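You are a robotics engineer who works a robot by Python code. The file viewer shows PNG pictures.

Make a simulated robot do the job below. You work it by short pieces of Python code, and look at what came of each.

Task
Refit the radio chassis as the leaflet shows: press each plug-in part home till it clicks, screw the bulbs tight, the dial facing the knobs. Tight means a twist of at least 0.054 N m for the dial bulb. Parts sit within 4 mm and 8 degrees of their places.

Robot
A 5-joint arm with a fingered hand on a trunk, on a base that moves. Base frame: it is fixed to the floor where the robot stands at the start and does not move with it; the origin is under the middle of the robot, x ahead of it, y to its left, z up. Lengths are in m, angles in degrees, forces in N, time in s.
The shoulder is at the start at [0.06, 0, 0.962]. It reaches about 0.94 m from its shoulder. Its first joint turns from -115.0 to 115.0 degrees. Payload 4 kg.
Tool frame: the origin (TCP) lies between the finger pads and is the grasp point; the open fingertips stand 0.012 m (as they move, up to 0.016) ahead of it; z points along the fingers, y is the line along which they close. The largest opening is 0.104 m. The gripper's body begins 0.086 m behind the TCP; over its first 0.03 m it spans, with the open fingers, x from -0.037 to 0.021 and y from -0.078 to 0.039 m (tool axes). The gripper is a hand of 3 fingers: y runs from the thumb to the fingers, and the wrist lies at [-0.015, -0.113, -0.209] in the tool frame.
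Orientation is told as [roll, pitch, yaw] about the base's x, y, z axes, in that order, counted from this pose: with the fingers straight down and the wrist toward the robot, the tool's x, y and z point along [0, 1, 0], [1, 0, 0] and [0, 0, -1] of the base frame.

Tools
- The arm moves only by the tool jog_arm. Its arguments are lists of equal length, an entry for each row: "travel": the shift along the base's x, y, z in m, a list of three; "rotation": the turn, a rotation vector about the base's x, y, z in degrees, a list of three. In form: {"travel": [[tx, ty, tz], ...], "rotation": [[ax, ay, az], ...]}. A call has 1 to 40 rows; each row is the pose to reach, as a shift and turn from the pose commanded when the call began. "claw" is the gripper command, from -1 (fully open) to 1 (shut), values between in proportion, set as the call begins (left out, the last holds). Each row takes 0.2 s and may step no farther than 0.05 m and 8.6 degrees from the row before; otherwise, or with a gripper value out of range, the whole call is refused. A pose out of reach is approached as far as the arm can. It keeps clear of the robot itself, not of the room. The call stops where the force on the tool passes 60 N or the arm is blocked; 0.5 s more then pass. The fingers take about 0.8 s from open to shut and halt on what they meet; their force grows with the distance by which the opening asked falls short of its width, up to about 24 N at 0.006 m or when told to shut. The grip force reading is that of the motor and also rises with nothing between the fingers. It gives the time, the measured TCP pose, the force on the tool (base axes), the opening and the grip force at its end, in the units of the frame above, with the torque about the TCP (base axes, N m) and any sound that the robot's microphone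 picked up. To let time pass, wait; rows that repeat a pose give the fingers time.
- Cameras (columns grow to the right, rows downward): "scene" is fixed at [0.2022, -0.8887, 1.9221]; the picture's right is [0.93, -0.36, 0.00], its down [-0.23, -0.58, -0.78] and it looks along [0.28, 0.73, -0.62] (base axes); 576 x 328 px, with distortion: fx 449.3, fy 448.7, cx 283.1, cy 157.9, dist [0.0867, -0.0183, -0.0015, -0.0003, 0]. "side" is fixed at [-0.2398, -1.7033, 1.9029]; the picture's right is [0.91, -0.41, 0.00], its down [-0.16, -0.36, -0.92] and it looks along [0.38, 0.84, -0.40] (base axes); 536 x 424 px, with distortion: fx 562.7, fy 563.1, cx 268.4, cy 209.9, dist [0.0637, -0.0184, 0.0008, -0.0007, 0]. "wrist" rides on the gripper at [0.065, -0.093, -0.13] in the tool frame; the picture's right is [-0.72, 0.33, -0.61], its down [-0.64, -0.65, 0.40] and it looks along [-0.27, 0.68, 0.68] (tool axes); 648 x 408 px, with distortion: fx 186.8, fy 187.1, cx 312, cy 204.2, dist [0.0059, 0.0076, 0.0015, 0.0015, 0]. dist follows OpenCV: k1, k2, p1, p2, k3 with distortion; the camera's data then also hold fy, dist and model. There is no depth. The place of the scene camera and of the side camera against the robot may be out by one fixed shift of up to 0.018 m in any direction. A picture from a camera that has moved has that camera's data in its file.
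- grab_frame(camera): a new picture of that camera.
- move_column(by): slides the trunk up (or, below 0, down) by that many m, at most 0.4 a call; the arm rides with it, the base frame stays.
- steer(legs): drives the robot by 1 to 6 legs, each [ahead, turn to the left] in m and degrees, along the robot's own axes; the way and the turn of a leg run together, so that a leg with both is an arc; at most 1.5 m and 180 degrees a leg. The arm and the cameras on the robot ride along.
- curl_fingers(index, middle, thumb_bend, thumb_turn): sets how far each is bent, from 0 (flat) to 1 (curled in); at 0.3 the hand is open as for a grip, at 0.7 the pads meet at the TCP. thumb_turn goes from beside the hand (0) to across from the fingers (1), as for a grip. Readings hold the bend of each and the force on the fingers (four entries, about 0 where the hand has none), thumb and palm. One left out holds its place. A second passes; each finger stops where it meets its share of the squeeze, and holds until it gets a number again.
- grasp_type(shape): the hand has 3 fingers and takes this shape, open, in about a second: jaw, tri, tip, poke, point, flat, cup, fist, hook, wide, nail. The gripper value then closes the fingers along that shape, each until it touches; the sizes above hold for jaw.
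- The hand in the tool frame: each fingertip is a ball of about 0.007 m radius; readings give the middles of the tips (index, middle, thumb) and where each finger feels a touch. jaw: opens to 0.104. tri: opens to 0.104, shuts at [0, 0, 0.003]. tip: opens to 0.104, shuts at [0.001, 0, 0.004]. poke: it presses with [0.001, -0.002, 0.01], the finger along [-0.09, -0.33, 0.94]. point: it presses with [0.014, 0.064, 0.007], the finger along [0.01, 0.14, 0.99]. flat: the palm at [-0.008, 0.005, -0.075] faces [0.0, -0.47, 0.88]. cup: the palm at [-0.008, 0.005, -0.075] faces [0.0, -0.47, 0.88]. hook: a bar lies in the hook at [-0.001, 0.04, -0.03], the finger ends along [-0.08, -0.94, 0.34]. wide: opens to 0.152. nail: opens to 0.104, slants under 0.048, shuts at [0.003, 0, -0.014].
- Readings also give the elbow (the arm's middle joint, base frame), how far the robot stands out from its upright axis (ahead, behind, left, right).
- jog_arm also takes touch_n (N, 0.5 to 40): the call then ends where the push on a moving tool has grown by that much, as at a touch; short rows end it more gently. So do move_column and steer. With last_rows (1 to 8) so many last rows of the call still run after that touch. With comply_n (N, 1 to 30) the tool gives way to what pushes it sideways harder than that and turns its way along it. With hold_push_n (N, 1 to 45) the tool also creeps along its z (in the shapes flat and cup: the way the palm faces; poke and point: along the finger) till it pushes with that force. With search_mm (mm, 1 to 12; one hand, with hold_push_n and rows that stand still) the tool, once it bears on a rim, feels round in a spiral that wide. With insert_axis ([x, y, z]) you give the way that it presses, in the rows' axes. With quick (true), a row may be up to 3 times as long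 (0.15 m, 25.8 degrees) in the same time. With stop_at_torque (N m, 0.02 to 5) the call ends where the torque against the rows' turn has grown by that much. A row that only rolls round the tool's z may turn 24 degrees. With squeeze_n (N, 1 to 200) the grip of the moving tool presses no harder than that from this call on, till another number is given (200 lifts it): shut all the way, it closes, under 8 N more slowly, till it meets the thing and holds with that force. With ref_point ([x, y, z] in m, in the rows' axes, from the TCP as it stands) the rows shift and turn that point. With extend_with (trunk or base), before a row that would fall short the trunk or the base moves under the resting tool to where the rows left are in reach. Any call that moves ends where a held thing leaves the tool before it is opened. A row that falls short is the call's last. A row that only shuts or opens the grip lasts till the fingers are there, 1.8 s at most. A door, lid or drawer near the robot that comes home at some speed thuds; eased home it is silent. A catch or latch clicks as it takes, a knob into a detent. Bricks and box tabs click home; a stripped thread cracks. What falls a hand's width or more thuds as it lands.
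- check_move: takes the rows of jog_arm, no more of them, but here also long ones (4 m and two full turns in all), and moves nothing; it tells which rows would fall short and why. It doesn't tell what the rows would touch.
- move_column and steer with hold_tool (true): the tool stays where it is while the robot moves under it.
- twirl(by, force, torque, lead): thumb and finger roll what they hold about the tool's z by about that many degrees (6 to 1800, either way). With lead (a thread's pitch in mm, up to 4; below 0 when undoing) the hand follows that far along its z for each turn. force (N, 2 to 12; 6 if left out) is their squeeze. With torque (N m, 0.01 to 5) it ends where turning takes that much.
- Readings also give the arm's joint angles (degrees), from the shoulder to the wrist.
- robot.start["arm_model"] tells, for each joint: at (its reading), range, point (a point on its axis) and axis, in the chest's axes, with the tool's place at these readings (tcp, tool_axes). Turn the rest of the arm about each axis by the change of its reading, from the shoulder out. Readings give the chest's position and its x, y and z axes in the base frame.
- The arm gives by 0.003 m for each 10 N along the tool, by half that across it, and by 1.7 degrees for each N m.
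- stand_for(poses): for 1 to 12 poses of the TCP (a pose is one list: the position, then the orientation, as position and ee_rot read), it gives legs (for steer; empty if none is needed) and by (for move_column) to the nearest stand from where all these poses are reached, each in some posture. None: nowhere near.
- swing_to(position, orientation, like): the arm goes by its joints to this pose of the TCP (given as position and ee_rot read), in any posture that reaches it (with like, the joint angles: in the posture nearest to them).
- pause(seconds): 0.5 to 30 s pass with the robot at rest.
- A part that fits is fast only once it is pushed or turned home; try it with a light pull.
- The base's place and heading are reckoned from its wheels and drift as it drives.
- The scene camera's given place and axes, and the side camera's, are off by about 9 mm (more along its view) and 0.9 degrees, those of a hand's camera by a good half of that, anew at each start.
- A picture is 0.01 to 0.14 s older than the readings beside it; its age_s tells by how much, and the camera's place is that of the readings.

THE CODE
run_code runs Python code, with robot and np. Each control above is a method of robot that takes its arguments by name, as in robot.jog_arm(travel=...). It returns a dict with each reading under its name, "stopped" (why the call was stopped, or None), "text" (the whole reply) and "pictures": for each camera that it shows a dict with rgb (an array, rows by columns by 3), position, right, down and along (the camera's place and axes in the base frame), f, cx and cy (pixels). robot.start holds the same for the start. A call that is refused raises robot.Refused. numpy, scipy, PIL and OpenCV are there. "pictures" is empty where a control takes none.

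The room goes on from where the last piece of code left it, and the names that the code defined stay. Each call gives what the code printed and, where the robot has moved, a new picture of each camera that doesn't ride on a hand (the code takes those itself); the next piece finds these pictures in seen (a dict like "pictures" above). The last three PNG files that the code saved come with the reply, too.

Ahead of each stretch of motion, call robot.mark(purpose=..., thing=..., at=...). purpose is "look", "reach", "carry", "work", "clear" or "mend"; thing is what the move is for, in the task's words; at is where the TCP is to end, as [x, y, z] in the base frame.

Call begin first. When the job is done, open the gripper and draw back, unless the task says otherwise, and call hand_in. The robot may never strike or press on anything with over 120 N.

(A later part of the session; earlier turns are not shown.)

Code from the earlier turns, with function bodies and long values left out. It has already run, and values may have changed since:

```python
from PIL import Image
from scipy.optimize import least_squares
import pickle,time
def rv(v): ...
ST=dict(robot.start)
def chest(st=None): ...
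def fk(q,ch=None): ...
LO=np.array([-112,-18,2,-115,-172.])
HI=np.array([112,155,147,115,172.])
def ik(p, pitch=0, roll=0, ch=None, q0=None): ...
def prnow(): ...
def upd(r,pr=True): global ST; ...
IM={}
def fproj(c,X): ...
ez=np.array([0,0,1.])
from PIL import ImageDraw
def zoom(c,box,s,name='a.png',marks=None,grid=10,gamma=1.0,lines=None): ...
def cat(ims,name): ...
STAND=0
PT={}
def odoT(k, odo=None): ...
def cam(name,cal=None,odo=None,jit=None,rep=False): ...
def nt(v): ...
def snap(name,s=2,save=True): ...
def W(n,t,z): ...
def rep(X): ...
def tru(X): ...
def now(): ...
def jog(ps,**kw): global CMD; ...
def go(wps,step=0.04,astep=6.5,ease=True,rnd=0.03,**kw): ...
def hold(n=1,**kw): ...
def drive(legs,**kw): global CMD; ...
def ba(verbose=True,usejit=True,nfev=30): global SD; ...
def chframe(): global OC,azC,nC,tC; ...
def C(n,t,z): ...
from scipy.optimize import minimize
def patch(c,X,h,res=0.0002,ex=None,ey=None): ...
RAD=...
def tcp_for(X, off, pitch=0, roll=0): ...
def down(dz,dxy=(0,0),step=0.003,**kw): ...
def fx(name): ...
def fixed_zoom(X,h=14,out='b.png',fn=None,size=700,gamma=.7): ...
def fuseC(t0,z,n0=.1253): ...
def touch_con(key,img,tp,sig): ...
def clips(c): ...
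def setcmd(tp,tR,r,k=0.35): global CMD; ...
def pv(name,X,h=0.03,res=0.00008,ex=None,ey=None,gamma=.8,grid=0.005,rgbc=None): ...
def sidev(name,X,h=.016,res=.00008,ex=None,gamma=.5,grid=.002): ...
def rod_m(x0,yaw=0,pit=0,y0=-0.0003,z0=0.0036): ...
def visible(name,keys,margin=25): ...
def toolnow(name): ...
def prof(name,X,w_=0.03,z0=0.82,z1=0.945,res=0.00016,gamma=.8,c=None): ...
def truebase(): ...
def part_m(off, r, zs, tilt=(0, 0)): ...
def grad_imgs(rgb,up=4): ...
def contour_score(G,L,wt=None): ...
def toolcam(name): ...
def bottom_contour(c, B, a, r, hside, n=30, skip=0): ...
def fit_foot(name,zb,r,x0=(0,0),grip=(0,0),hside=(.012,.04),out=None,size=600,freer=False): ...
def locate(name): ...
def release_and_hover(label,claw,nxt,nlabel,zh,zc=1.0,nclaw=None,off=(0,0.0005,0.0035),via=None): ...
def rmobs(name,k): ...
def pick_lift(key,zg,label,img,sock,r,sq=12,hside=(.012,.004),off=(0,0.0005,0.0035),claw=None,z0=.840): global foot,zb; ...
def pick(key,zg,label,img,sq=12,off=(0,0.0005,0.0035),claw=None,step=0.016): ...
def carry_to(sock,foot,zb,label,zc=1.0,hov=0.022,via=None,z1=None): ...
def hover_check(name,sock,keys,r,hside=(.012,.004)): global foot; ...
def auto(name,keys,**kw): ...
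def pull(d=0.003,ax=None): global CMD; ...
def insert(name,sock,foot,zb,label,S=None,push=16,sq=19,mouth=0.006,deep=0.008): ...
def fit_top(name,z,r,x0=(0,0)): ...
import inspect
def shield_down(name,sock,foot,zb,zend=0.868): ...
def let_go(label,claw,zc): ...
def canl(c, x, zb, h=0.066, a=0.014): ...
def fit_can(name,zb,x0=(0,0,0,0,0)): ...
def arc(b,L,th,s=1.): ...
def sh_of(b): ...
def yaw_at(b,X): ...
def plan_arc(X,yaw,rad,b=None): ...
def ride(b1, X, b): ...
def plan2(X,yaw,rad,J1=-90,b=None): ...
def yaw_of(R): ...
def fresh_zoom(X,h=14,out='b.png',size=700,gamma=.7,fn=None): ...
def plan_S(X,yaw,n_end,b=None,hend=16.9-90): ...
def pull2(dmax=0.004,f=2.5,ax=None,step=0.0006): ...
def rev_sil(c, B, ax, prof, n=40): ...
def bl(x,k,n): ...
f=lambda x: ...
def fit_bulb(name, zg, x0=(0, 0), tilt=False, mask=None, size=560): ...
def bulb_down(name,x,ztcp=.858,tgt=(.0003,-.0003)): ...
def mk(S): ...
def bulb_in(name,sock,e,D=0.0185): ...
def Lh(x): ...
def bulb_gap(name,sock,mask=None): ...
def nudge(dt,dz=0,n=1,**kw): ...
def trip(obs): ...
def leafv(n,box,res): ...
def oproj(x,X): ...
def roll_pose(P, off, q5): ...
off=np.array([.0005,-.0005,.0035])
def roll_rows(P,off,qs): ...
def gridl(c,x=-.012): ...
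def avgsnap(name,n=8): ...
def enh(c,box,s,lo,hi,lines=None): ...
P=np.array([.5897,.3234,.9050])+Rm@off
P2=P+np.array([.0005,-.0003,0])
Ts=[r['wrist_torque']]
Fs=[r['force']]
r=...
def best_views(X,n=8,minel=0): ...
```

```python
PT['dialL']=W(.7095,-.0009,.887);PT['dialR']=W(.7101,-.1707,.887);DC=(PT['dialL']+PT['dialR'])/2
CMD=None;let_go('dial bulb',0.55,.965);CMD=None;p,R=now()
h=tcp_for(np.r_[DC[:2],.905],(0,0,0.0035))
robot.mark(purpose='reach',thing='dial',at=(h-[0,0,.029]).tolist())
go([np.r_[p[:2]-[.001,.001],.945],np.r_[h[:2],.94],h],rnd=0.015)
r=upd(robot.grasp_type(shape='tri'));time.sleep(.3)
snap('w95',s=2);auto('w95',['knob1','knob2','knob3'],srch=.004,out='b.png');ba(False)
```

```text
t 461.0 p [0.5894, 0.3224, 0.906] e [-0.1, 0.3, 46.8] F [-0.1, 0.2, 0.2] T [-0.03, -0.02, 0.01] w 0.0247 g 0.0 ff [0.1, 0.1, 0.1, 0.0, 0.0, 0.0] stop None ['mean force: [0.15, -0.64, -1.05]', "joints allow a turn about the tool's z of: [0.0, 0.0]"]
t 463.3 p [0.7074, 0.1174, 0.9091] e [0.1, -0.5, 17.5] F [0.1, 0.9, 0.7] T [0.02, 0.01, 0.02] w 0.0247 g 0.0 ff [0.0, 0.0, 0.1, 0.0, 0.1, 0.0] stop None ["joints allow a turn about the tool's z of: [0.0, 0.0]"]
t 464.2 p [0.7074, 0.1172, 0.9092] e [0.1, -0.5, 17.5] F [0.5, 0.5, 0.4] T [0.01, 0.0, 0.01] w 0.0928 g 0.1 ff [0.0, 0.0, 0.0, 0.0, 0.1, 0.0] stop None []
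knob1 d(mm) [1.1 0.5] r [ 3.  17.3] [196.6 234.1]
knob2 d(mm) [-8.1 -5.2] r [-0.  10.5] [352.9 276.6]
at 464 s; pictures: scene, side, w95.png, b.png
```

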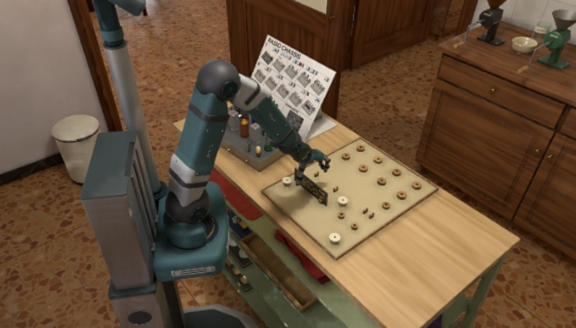

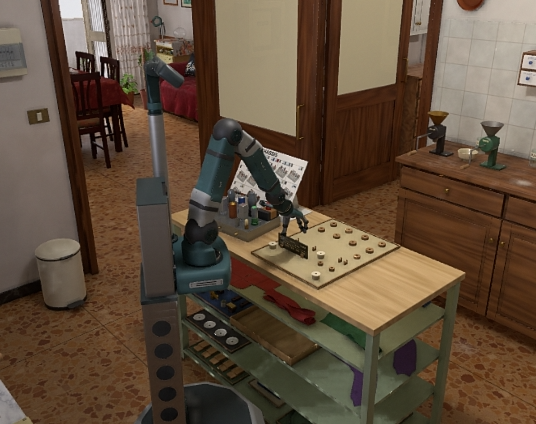

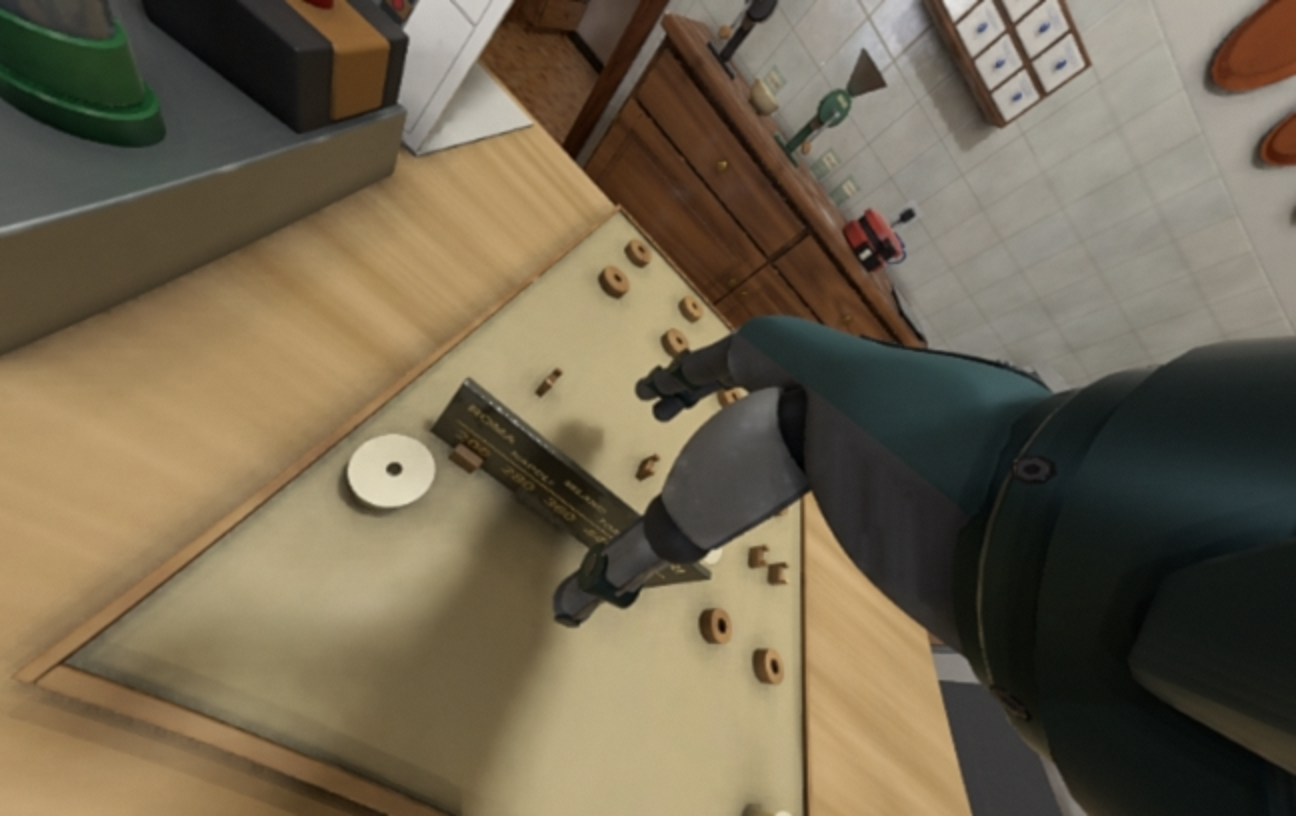

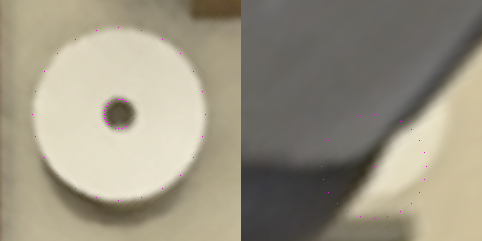

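```python
rmobs('w95','knob2')
for k,src in[('hb1','bulb1'),('hb2','bulb2')]: PT[k]=np.r_[PT[src][:2],.840];RAD[k]=(.005,.012)
auto('w95',['hb1','hb2','hK','hy1'],srch=.004,out='b.png');auto('w86',['hb1'],srch=.003,out='c.png');auto('w87',['hb1'],srch=.003,out='c.png');ba(False);print(PT['hb1'],PT['hb2'])
def dial_l(c,O,Rd,H=.058,Lh=.085,th=.0025):
    # O top centre, Rd columns: left, back, down
    P=lambda a,b,d:O+Rd@[a*Lh,b*th,d*H]
    seg=lambda A,B,n=24:fproj(c,A+(B-A)*np.linspace(.03,.97,n)[:,None])
    return dict(top=seg(P(1,1,0),P(.25,1,0)),left=seg(P(1,-1,0),P(1,-1,1)),leftb=seg(P(1,1,0),P(1,1,1)),bot=seg(P(1,-1,1),P(-.25,-1,1),40),right=seg(P(-1,-1,0),P(-1,-1,1)),botr=seg(P(-.7,-1,1),P(-1,-1,1),10),topf=seg(P(1,-1,0),P(.25,-1,0)),endtop=seg(P(1,1,0),P(1,-1,0),4))
DC=(PT['dialL']+PT['dialR'])/2;e1=(PT['dialL']-PT['dialR']);e1/=np.linalg.norm(e1);RD=np.c_[e1,np.cross(-ez,e1),-ez]
c=cam('w95');zoom(c,(205,180,365,310),9,'a.png',gamma=.8,lines=list(dial_l(c,DC,RD).values()))
p,R=locate('w95');print(R.T@(DC-p),R.T@RD,'cmd-meas',R.T@(tru(now()[0])-p))
```

```text
hb1 d(mm) [1.6 1.1] r [ 3.7 10.9] [360.4 312.4]
hb2 d(mm) [1.1 1.3] r [ 3.9 10.9] [386.7 332.7]
hK d(mm) [0.5 2.4] r [ 3.9 16.2] [320.1 124.5]
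hy1 d(mm) [0.6 1.8] r [ 3.2 16.1] [308.3 138.8]
hb1 d(mm) [-0.1  0.2] r [ 4.6 10.9] [234.5 235.8]
hb1 d(mm) [-0.1 -0.1] r [ 4.5 10.8] [244.  226.7]
[ 0.7528 -0.0177  0.8398] [ 0.7715 -0.0751  0.84  ]
[-0.0008 -0.0017  0.0206] [[ 0.9999 -0.0137 -0.003 ]
 [ 0.0136  0.9999 -0.0044]
 [ 0.0031  0.0044  1.    ]] cmd-meas [-0.0003 -0.0013 -0.0012]
at 464 s; pictures: b.png, c.png, a.png
```

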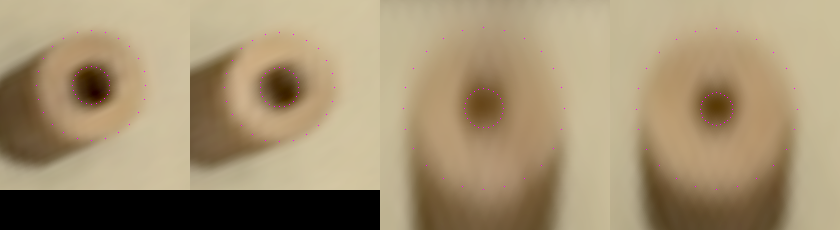

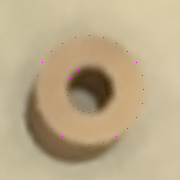

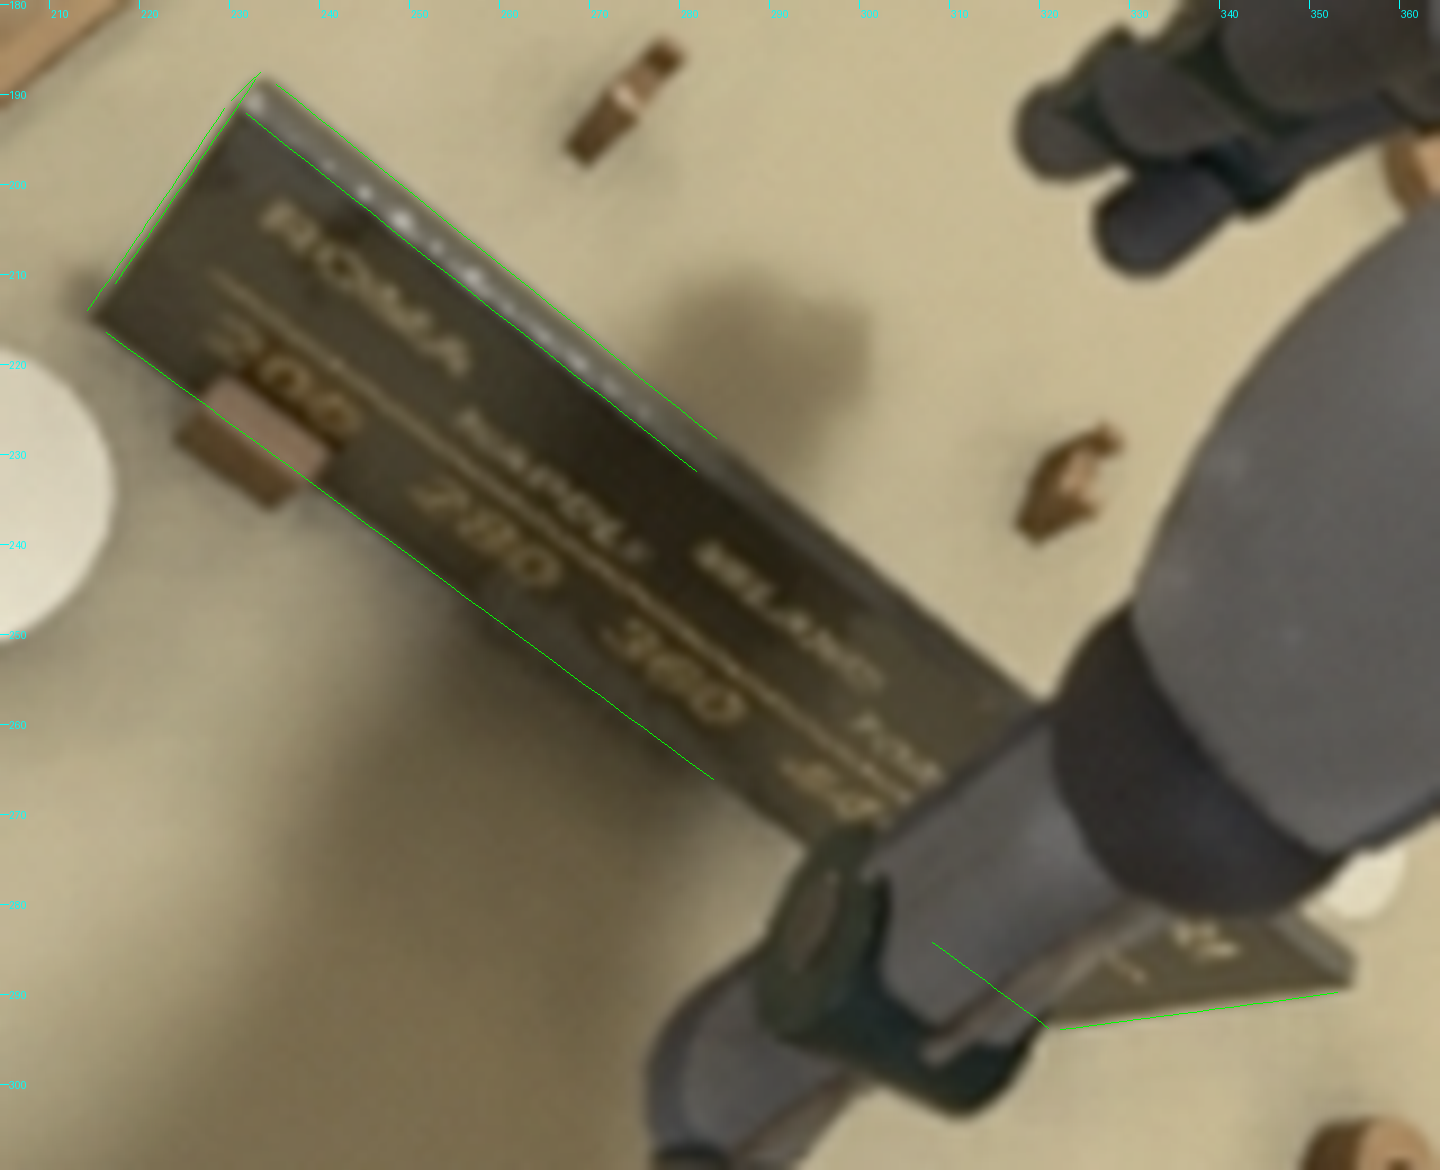

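```python
PT['dialC']=DC.copy()
X=np.r_[DC[:2],.875];offd=np.array([0,.0005,.0035]);pm,Rm=locate('w95');Q,_=odoT(STAND);p,R=now()
g=p+Q.T@(X-Rm@offd-pm);g0=tcp_for(X,offd);print(g-g0);g=g0+.5*(g-g0);del PT['dialC']
robot.mark(purpose='reach',thing='dial',at=g.tolist())
go([p+(g-p)*[1,1,.35],g],step=.011,rnd=.006,claw=.66)
r=hold(4,claw=1,squeeze_n=10);time.sleep(.3);print(ST['fingertips']);snap('g_dial',save=False)
p,R=now();PC=(PT['postL']+PT['postR'])/2
robot.mark(purpose='carry',thing='dial',at=rep(np.r_[PC[:2],.92]).tolist())
go([p+[0,0,.03]],step=.012);time.sleep(.4);snap('l_dial',save=False)
def fit_dial(name,x0=None,keys=('top','left','bot','right','botr','topf'),H=.0585):
    c=toolcam(name);G=grad_imgs(c['rgb']);x0=np.array([0,.0005,-.0085,0,0,.8]) if x0 is None else x0;sc=np.array([.001]*3+[1,.5,.5])
    def L(x):
        d=dial_l(c,x[:3],rv(x[3:]),H);return [d[k] for k in keys]
    f=lambda y:-contour_score(G,L(x0+y*sc));best=None;rng=np.random.default_rng(0)
    for k in range(14):
        y0=rng.normal(size=6)*(1.0 if k else 0);s=minimize(f,y0,method='Nelder-Mead',options=dict(xatol=.03,initial_simplex=np.vstack([y0,y0+np.eye(6)*.6])))
        if best is None or s.fun<best.fun:best=s
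    x=x0+best.x*sc;return x,zoom(c,(215,160,385,310),5,None,lines=L(x),gamma=.75)
x1,i1=fit_dial('g_dial');x2,i2=fit_dial('l_dial');print(x1,x2);cat([i1,i2],'a.png')
```

```text
[-0.0012 -0.0007  0.0011]
t 465.9 p [0.7067, 0.1163, 0.8783] e [0.0, -0.5, 17.5] F [-0.2, 0.1, 0.8] T [-0.02, 0.0, 0.01] w 0.0222 g 0.0 ff [0.1, 0.0, 0.0, 0.0, 0.0, 0.0] stop None ["joints allow a turn about the tool's z of: [0.0, 0.0]"]
t 467.6 p [0.707, 0.1162, 0.8783] e [0.1, -0.4, 17.3] F [-0.8, -0.3, 1.0] T [-0.01, 0.01, -0.08] w 0.0 g 9.4 ff [6.7, 3.3, 0.0, 0.1, 9.5, 0.1] stop None ['mean force: [0.02, 0.28, 0.24]', 'touch: [[0.0089, 0.0007, 0.0048], [-0.0096, -0.0013, 0.0041], [-0.0001, -0.0061, 0.0028]]', "joints allow a turn about the tool's z of: [0.0, 0.0]"]
[[0.0086, 0.0044, 0.0051], [-0.0102, 0.0048, 0.0029], [-0.0002, -0.0112, 0.0026]]
t 468.7 p [0.7052, 0.1154, 0.9092] e [0.0, 0.2, 17.4] F [0.2, -0.1, -0.9] T [-0.05, -0.02, 0.03] w 0.0 g 10.0 ff [5.5, 4.1, 0.0, 0.0, 9.6, 0.1] stop None ['touch: [[0.0089, -0.0006, 0.0044], [-0.0099, -0.0003, 0.0044], [-0.0004, -0.0062, 0.0026]]', "joints allow a turn about the tool's z of: [0.0, 0.0]"]
[-0.0005 -0.0019 -0.0069 -1.851  -0.098   0.7109] [-0.0008 -0.0013 -0.0069  2.1196  0.58   -3.3625]
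at 469 s; pictures: scene, side, a.png
```

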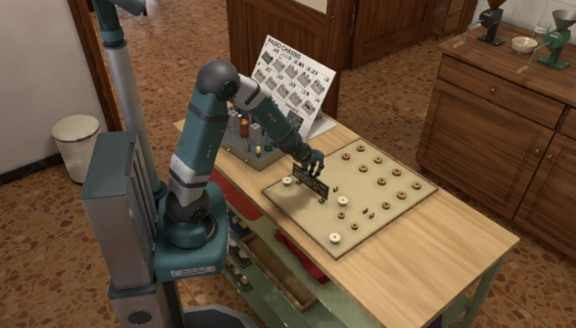

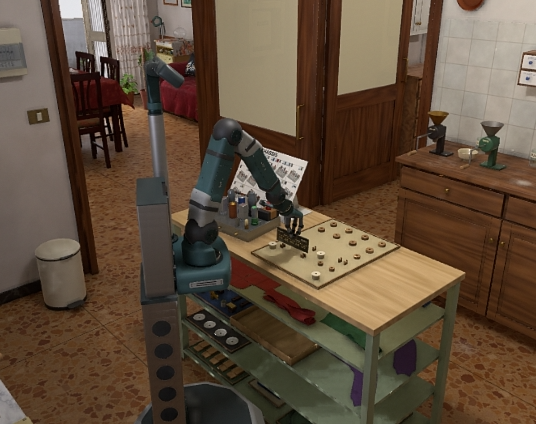

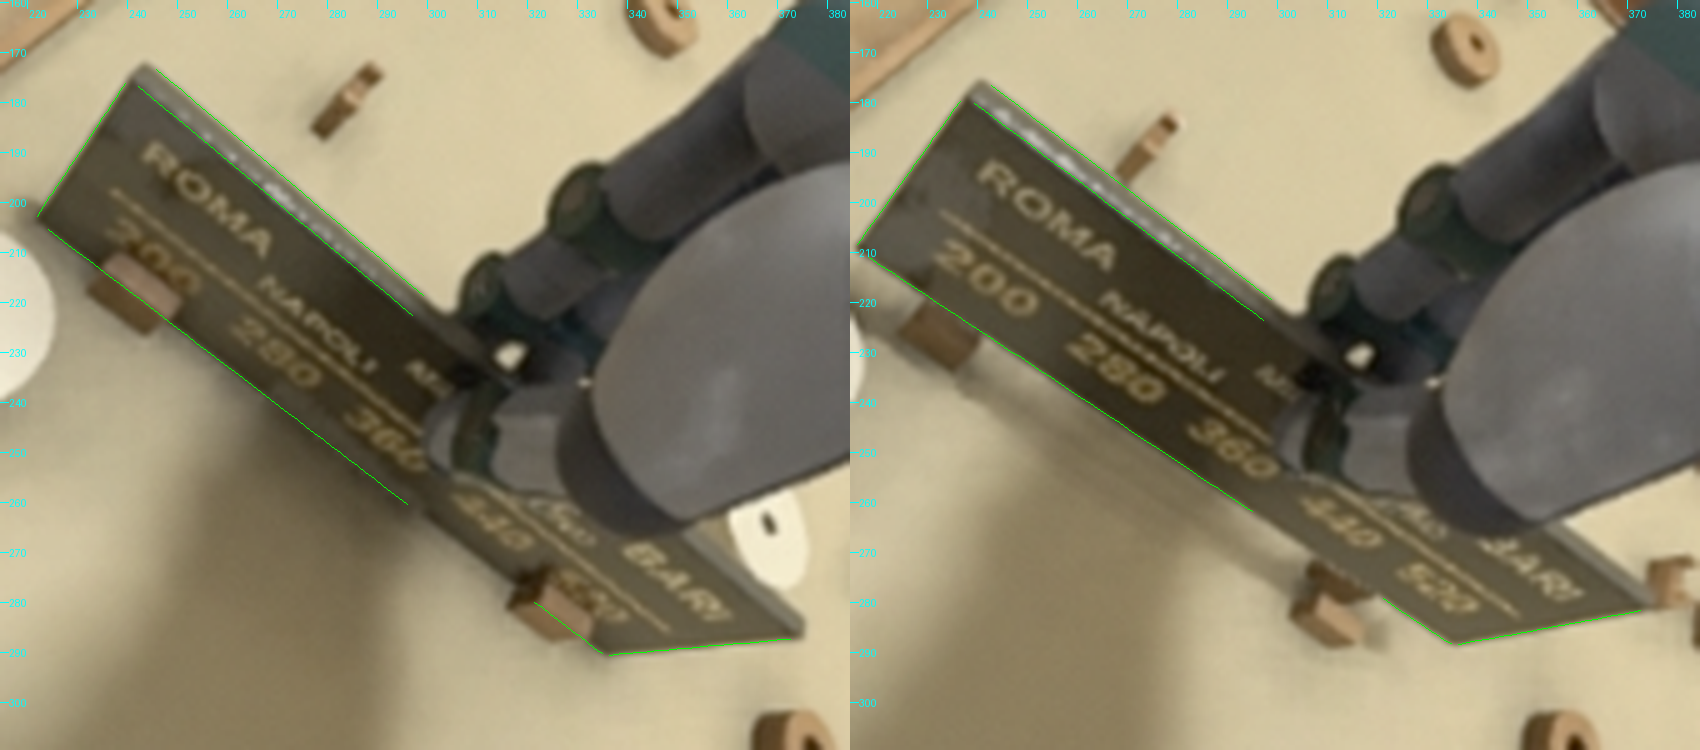

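```python
azT=np.radians(24.8);nT=np.array([np.cos(azT),np.sin(azT),0]);tT=np.cross(ez,nT);PC=(PT['postL']+PT['postR'])/2
def T_(n,t,z): return np.r_[PC[:2],0]+nT*n+tT*t+ez*z   # true chassis frame, origin between the posts
def tt(X): d=X-np.r_[PC[:2],0];return np.array([d@nT,d@tT,X[2]])
print([tt(PT[k]) for k in('shaft1','shaft2','shaft3','chFLtop','chFRtop','chFRbot','bh1','bh2')])
for i,t_ in enumerate((.1,0,-.1)):
    X=T_(-.026,t_,.848);V=best_views(X,10,35);print(V)
    ims=[pv(v[1],X,h=.016,res=.0001,ex=-tT,ey=-nT,gamma=.8) for v in V]
    o=Image.new('RGB',(1600,640))
    for j,I in enumerate(ims): ImageDraw.Draw(I).text((30,300),V[j][1],fill=(255,0,0));o.paste(I,(320*(j%5),320*(j//5)))
    o.save('abc'[i]+'.png')
```

```text
[array([-0.0345,  0.0995,  0.8482]), array([-0.0348,  0.0003,  0.8482]), array([-0.0333, -0.1001,  0.8482]), array([-0.0175,  0.1574,  0.8696]), array([-0.0172, -0.1586,  0.8697]), array([-0.0172, -0.1584,  0.823 ]), array([0.0058, 0.1325, 0.8837]), array([ 0.0056, -0.1316,  0.8838])]
[(0.196, 'w85', 238, 264, 58), (0.211, 'w83', 260, 286, 65), (0.211, 'w84', 260, 287, 65), (0.212, 'w82', 263, 285, 65), (0.213, 'w59', 204, 307, 79), (0.213, 'w80', 262, 289, 65), (0.215, 'w79', 260, 289, 66), (0.215, 'w81', 268, 293, 63), (0.216, 'w58', 204, 306, 79), (0.224, 'w78', 255, 291, 67)]
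[(0.213, 'w62', 203, 291, 79), (0.219, 'w37', 98, 379, 81), (0.229, 'w72', 170, 303, 86), (0.237, 'w93', 192, 160, 54), (0.239, 'w92', 193, 162, 54), (0.241, 'w49', 68, 311, 80), (0.241, 'w53', 203, 294, 79), (0.242, 'w91', 191, 162, 54), (0.243, 'w89', 194, 166, 55), (0.243, 'w94', 243, 124, 43)]
[(0.205, 'w94', 247, 211, 54), (0.211, 'w93', 244, 240, 65), (0.213, 'w92', 244, 241, 65), (0.215, 'w91', 241, 241, 65), (0.218, 'w89', 243, 244, 65), (0.219, 'w90', 244, 242, 65), (0.219, 'w90b', 244, 242, 65), (0.226, 'w88', 240, 245, 67), (0.245, 'w75', 182, 290, 82), (0.254, 'w72', 261, 345, 64)]
at 469 s; pictures: a.png, b.png, c.png
```

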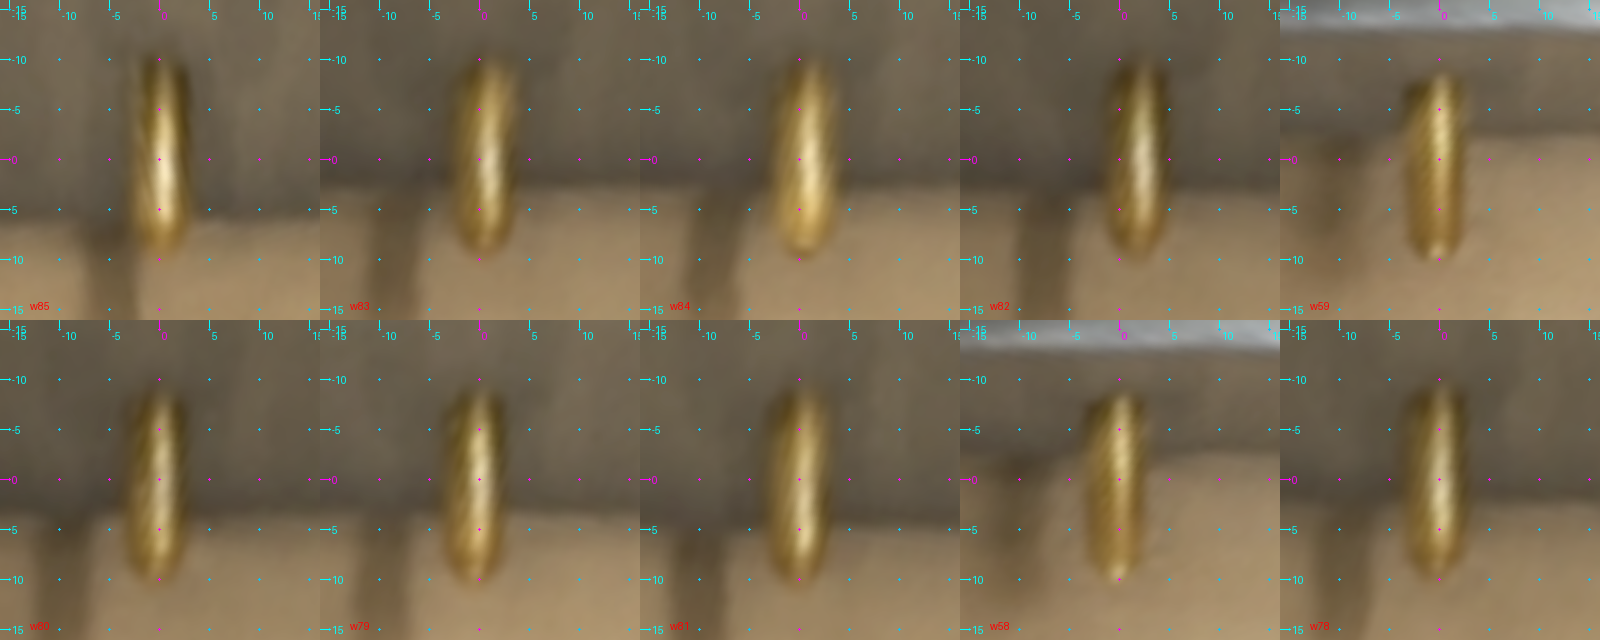

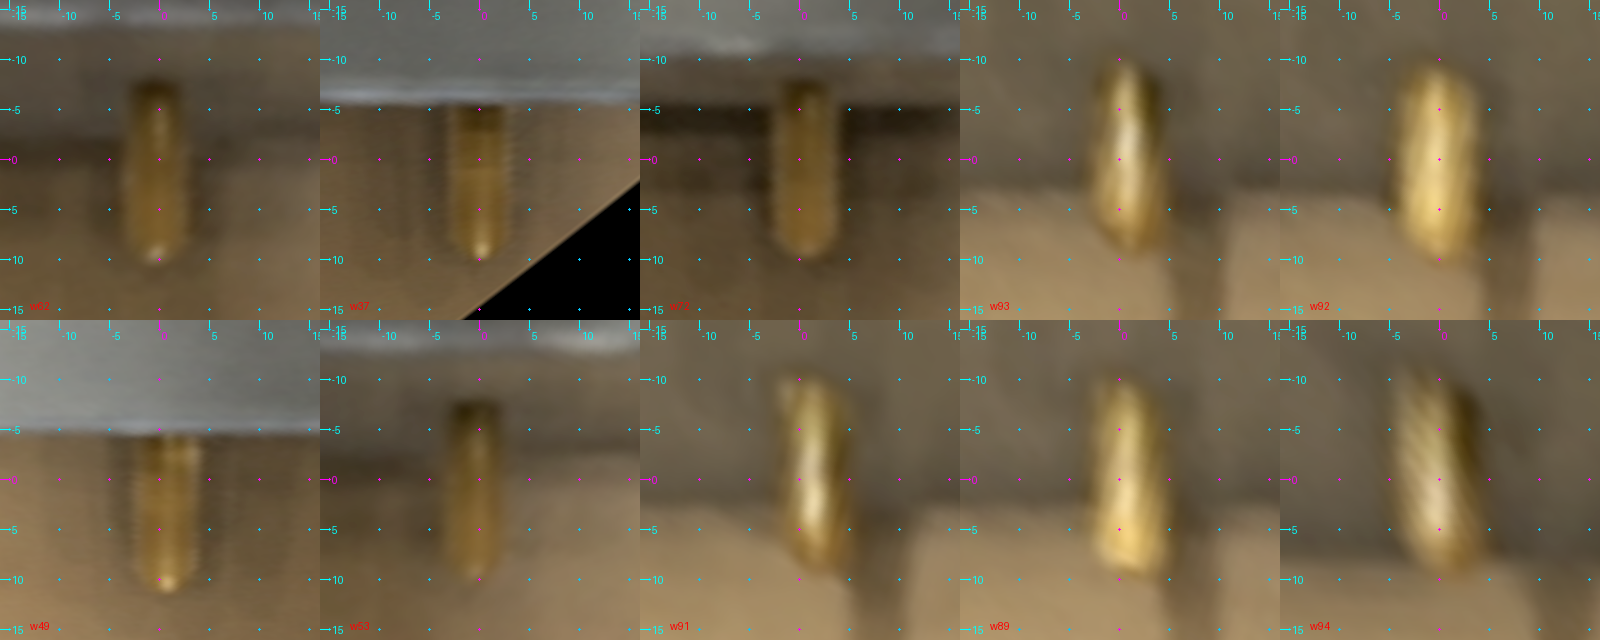

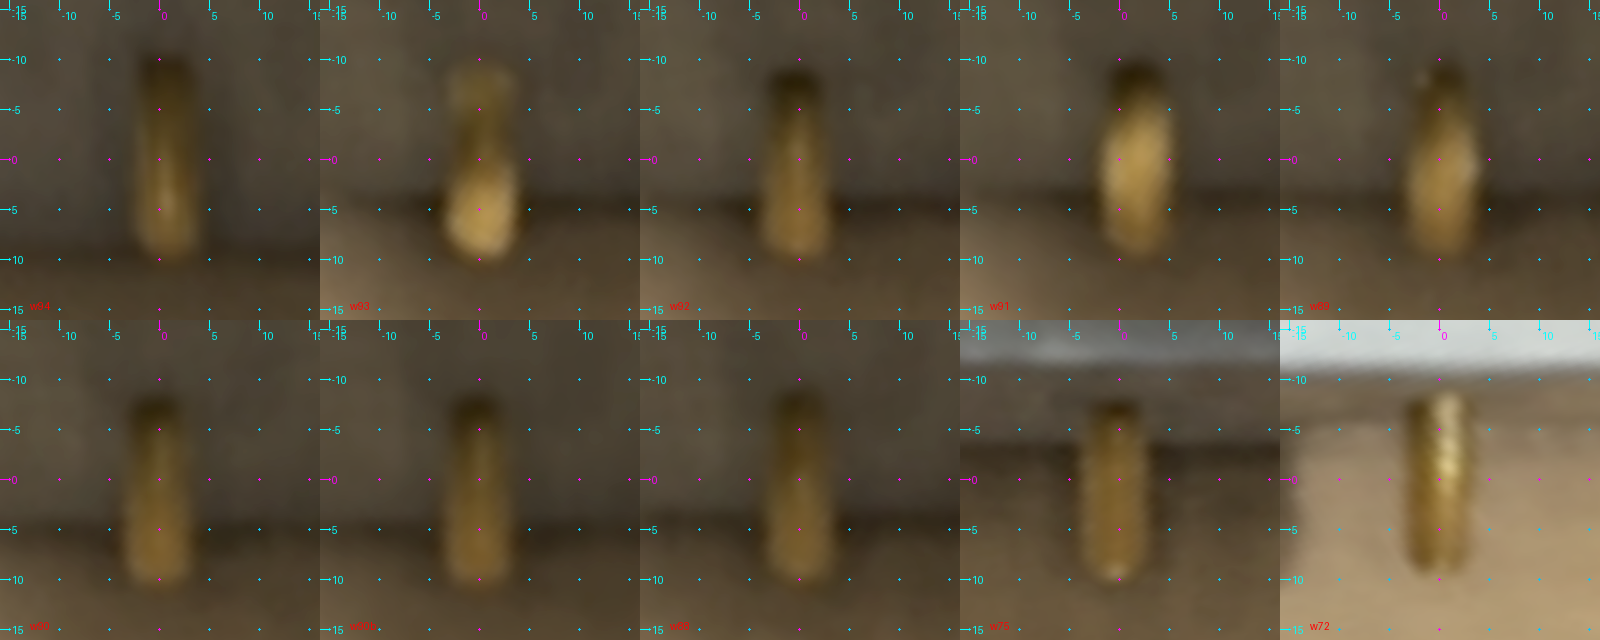

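```python
allv=[]
for k in('knob1','knob2','knob3'):
    for v in best_views(PT[k]-[0,0,.01],200,0): allv.append((v[4],v[0],k,v[1]))
sel=sorted([a for a in allv if a[0]<52 and a[1]<.30],key=lambda a:a[1]*(1+a[0]/30))[:10];print(sel)
ims=[]
for el,d,k,n in sel:
    c=cam(n);X=PT[k]-[0,0,.011];w=X-c['position'];w/=np.linalg.norm(w);ex=np.cross(w,ez);ex/=np.linalg.norm(ex);ey=np.cross(w,ex)
    I=pv(n,X,h=.026,res=.00015,ex=ex,ey=ey,gamma=.9);ImageDraw.Draw(I).text((30,325),f'{n} {k} {el}',fill=(255,0,0));ims.append(I)
o=Image.new('RGB',(346*5,346*2))
for j,I in enumerate(ims): o.paste(I,(346*(j%5),346*(j//5)))
o.save('a.png')
```

```text
[(49, 0.202, 'knob2', 'w77'), (49, 0.203, 'knob2', 'g_b1'), (36, 0.245, 'knob2', 'w27'), (44, 0.22, 'knob3', 'g_b1'), (44, 0.22, 'knob3', 'w77'), (49, 0.235, 'knob2', 'g_sh1'), (49, 0.241, 'knob3', 'l_b1'), (50, 0.245, 'knob3', 'w76'), (37, 0.297, 'knob2', 'g_sh2'), (43, 0.274, 'knob2', 'w26')]
at 469 s; pictures: a.png
```

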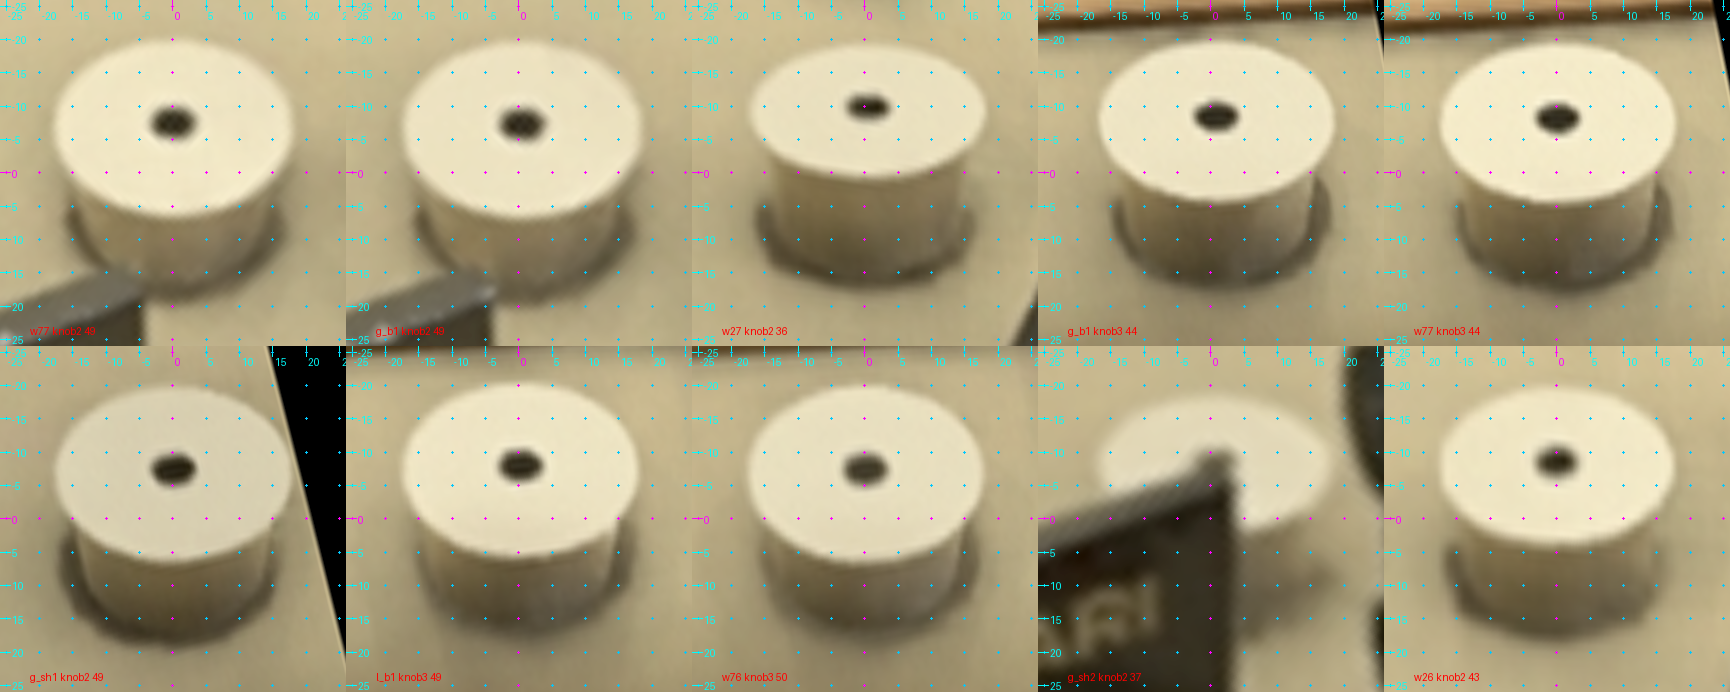

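```python
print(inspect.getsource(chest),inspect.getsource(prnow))
def ik_dir(P,off,v,w,g=(20,-60),ch=None):
    # reckoned point P for tool point off; tool vector v along reckoned direction w
    ch=ch or chest();v=np.array(v,float);w=np.array(w,float);q0,_=ik(np.array(P),g[0],g[1],ch=ch)
    def f(q):
        p,R=fk(q,ch);return np.r_[p+R@np.array(off)-P,.1*(R@v-w)]
    s=least_squares(f,np.clip(q0,LO+.1,HI-.1),bounds=(LO,HI),x_scale=100,xtol=1e-12,ftol=1e-14,gtol=1e-14);q=s.x;p,R=fk(q,ch)
    return np.r_[p,143-q[1]-q[2]-q[3],q[4]],R,q,np.linalg.norm(s.fun)
vk=lambda d:np.array([np.cos(np.radians(d)),0,np.sin(np.radians(d))])
SH=[T_(-.036,t_,.848) for t_ in(.1,0,-.1)]
b0=truebase()
for rad,J1 in[(.53,-82),(.57,-85)]:
    legs,b1=plan2(PC,21.4,rad,J1=J1);print(legs,nt(np.r_[b1[:2],0]))
    ch=(np.r_[b1[:2],1.0804],rv([0,0,b1[2]]))
    for k in('knob1','knob2','knob3'):
        x,R,q,e=ik_dir(np.r_[PT[k][:2],.838],(0,0,.0035),vk(-32),ez,(30,-60),ch);print(k,np.round(x[3:],1),np.round(q),round(e,4),'z heading',round(np.degrees(np.arctan2(R[1,2],R[0,2]))-16.9))
    for X in SH:
        x,R,q,e=ik_dir(X,(0,0,.0035),vk(18),nT,(-20,-80),ch);print('shaft',np.round(x[3:],1),np.round(q),round(e,4),'y',np.round([R[:,1]@nT,R[:,1]@tT,R[2,1]],2),'z',np.round([R[:,2]@nT,R[:,2]@tT,R[2,2]],2))
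    for k,s in[(0,0),(0,.33),(0,.66),(0,1),(1,.5),(1,1)]:
        b=arc(b0,*legs[0],s) if k==0 else arc(arc(b0,*legs[0]),*legs[1],s);print(np.round(nt(np.r_[ride(b1,PC,b),1]),3),end=' ')
    print()
```

```text
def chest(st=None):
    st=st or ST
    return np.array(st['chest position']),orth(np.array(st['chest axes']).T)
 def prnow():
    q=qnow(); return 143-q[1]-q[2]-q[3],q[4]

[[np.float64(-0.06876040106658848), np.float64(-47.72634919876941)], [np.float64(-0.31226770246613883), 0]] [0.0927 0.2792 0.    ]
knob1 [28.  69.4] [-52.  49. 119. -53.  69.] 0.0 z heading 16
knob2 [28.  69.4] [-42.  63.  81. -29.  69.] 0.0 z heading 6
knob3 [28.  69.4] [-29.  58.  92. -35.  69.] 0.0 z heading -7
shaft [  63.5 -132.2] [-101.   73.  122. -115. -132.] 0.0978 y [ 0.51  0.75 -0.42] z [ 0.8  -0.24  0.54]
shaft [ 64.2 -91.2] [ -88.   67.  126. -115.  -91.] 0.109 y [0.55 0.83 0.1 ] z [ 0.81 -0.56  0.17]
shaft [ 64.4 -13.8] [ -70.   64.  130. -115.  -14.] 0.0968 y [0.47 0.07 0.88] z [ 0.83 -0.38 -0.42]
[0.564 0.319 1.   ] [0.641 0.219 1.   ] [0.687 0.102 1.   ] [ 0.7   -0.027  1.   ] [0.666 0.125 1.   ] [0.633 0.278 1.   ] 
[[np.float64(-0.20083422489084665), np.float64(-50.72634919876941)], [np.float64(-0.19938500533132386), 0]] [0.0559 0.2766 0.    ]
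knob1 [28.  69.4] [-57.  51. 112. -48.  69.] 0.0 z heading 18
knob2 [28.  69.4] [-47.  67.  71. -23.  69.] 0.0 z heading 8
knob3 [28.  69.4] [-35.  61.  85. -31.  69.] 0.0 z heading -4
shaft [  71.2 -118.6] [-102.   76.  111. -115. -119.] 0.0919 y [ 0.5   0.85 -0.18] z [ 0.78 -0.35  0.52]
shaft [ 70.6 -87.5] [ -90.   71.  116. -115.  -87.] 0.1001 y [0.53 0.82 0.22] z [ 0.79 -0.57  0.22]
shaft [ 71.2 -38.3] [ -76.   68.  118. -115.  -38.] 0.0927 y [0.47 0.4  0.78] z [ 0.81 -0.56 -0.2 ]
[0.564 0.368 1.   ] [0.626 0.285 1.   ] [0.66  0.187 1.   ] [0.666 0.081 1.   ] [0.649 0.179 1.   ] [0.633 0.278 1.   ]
at 469 s; pictures: none, as the robot has not moved
```

```python
for rad,J1 in[(.53,-80),(.56,-82)]:
    legs,b1=plan2(PC,21.4,rad,J1=J1);print(legs,nt(np.r_[b1[:2],0]))
    ch=(np.r_[b1[:2],1.0804],rv([0,0,b1[2]]))
    for X in SH:
      for dp in(18,28):
        x,R,q,e=ik_dir(X,(0,0,.0035),vk(dp),nT,(-20,80),ch);print('shaft',dp,np.round(x[3:],1),np.round(q),round(e,4),'y',np.round([R[:,1]@nT,R[:,1]@tT,R[2,1]],2),'z',np.round([R[:,2]@nT,R[:,2]@tT,R[2,2]],2))
```

```text
[[np.float64(-0.04247361138675244), np.float64(-45.72634919876941)], [np.float64(-0.3359935951249003), 0]] [0.0906 0.2787 0.    ]
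shaft 18 [-22.6 107.4] [-89.  30. 119.  17. 107.] 0.0 y [ 0.   -0.77 -0.64] z [ 0.31  0.61 -0.73]
shaft 28 [-14.8 114.8] [-90.  29. 126.   4. 115.] 0.0 y [ 0.   -0.73 -0.68] z [ 0.47  0.6  -0.64]
shaft 18 [-22.6  94.8] [-77.  29. 119.  17.  95.] 0.0 y [ 0.  -0.8 -0.6] z [ 0.31  0.57 -0.76]
shaft 28 [-14.9 101.5] [-78.  28. 126.   4. 102.] 0.0 y [ 0.   -0.79 -0.62] z [ 0.47  0.55 -0.69]
shaft 18 [-22.   82.9] [-66.  31. 115.  18.  83.] 0.0 y [ 0.   -0.83 -0.56] z [ 0.31  0.53 -0.79]
shaft 28 [-13.9  88.8] [-66.  30. 123.   5.  89.] 0.0 y [-0.   -0.84 -0.55] z [ 0.47  0.48 -0.74]
[[np.float64(-0.14439189850068276), np.float64(-47.72634919876941)], [np.float64(-0.24926088472927282), 0]] [0.0628 0.2768 0.    ]
shaft 18 [-22.7 106.8] [-91.  33. 113.  20. 107.] 0.0 y [-0.   -0.77 -0.64] z [ 0.31  0.61 -0.73]
shaft 28 [-14.9 114.1] [-91.  31. 120.   7. 114.] 0.0 y [ 0.   -0.73 -0.68] z [ 0.47  0.6  -0.65]
shaft 18 [-22.6  95. ] [-80.  33. 113.  20.  95.] 0.0 y [ 0.  -0.8 -0.6] z [ 0.31  0.57 -0.76]
shaft 28 [-14.9 101.7] [-80.  31. 120.   7. 102.] 0.0 y [-0.   -0.79 -0.62] z [ 0.47  0.55 -0.69]
shaft 18 [-22.1  83.7] [-69.  35. 109.  21.  84.] 0.0 y [ 0.   -0.83 -0.56] z [ 0.31  0.53 -0.79]
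shaft 28 [-14.   89.7] [-69.  33. 116.   8.  90.] 0.0 y [ 0.   -0.83 -0.55] z [ 0.47  0.49 -0.74]
at 469 s; pictures: none, as the robot has not moved
```

```python
b0=truebase();legs,b1=plan2(PC,21.4,.56,J1=-82)
X0=rep(np.r_[ride(b1,PC,b0),1.0]);X0[2]=1.015;p,R=now();print(nt(tru(X0)))
go([np.r_[p[:2]+[-.012,0],1.012],np.r_[rep(W(.64,.16,1))[:2],1.015],X0],step=.04,astep=5)
drive(legs);time.sleep(.6);snap('w96',s=2);print(truebase(),b1)
auto('w96',['if1s','knob1'],srch=.015,out='b.png')
```

```text
[0.5826 0.3427 1.015 ]
t 472.1 p [0.4629, 0.4905, 1.0142] e [-0.2, 0.3, 68.9] F [-0.1, 0.0, -1.4] T [0.0, 0.0, 0.02] w 0.0 g 9.8 ff [7.0, 3.5, 0.1, 0.0, 10.4, 0.0] stop None ['touch: [[0.0077, -0.0019, 0.0043], [-0.0096, -0.0003, 0.0042], [-0.0007, -0.0054, 0.0026]]', "joints allow a turn about the tool's z of: [0.0, 0.0]"]
t 476.6 p [0.5396, 0.4314, 1.0148] e [-0.2, 0.3, 18.9] F [0.5, -0.8, -0.9] T [0.0, 0.01, 0.03] w 0.0 g 10.2 ff [4.9, 3.9, 0.0, 0.0, 8.7, 0.1] stop None ['touch: [[0.0075, -0.0006, 0.004], [-0.0095, -0.0007, 0.0035], [0.0013, -0.0048, 0.0033]]']
base [ -0.0112   0.2913 -63.2428] [-0.0127, 0.2898, -63.3]
[ -0.0147   0.2948 -62.8598] [ -0.0204   0.2831 -60.6   ]
if1s d(mm) [ -5.  -17.2] r [3.2] [252.1 198.2]
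knob1 d(mm) [-1.2 -8.5] r [ 2.3 17.4] [364.9 333.7]
at 477 s; pictures: scene, side, w96.png, b.png
```

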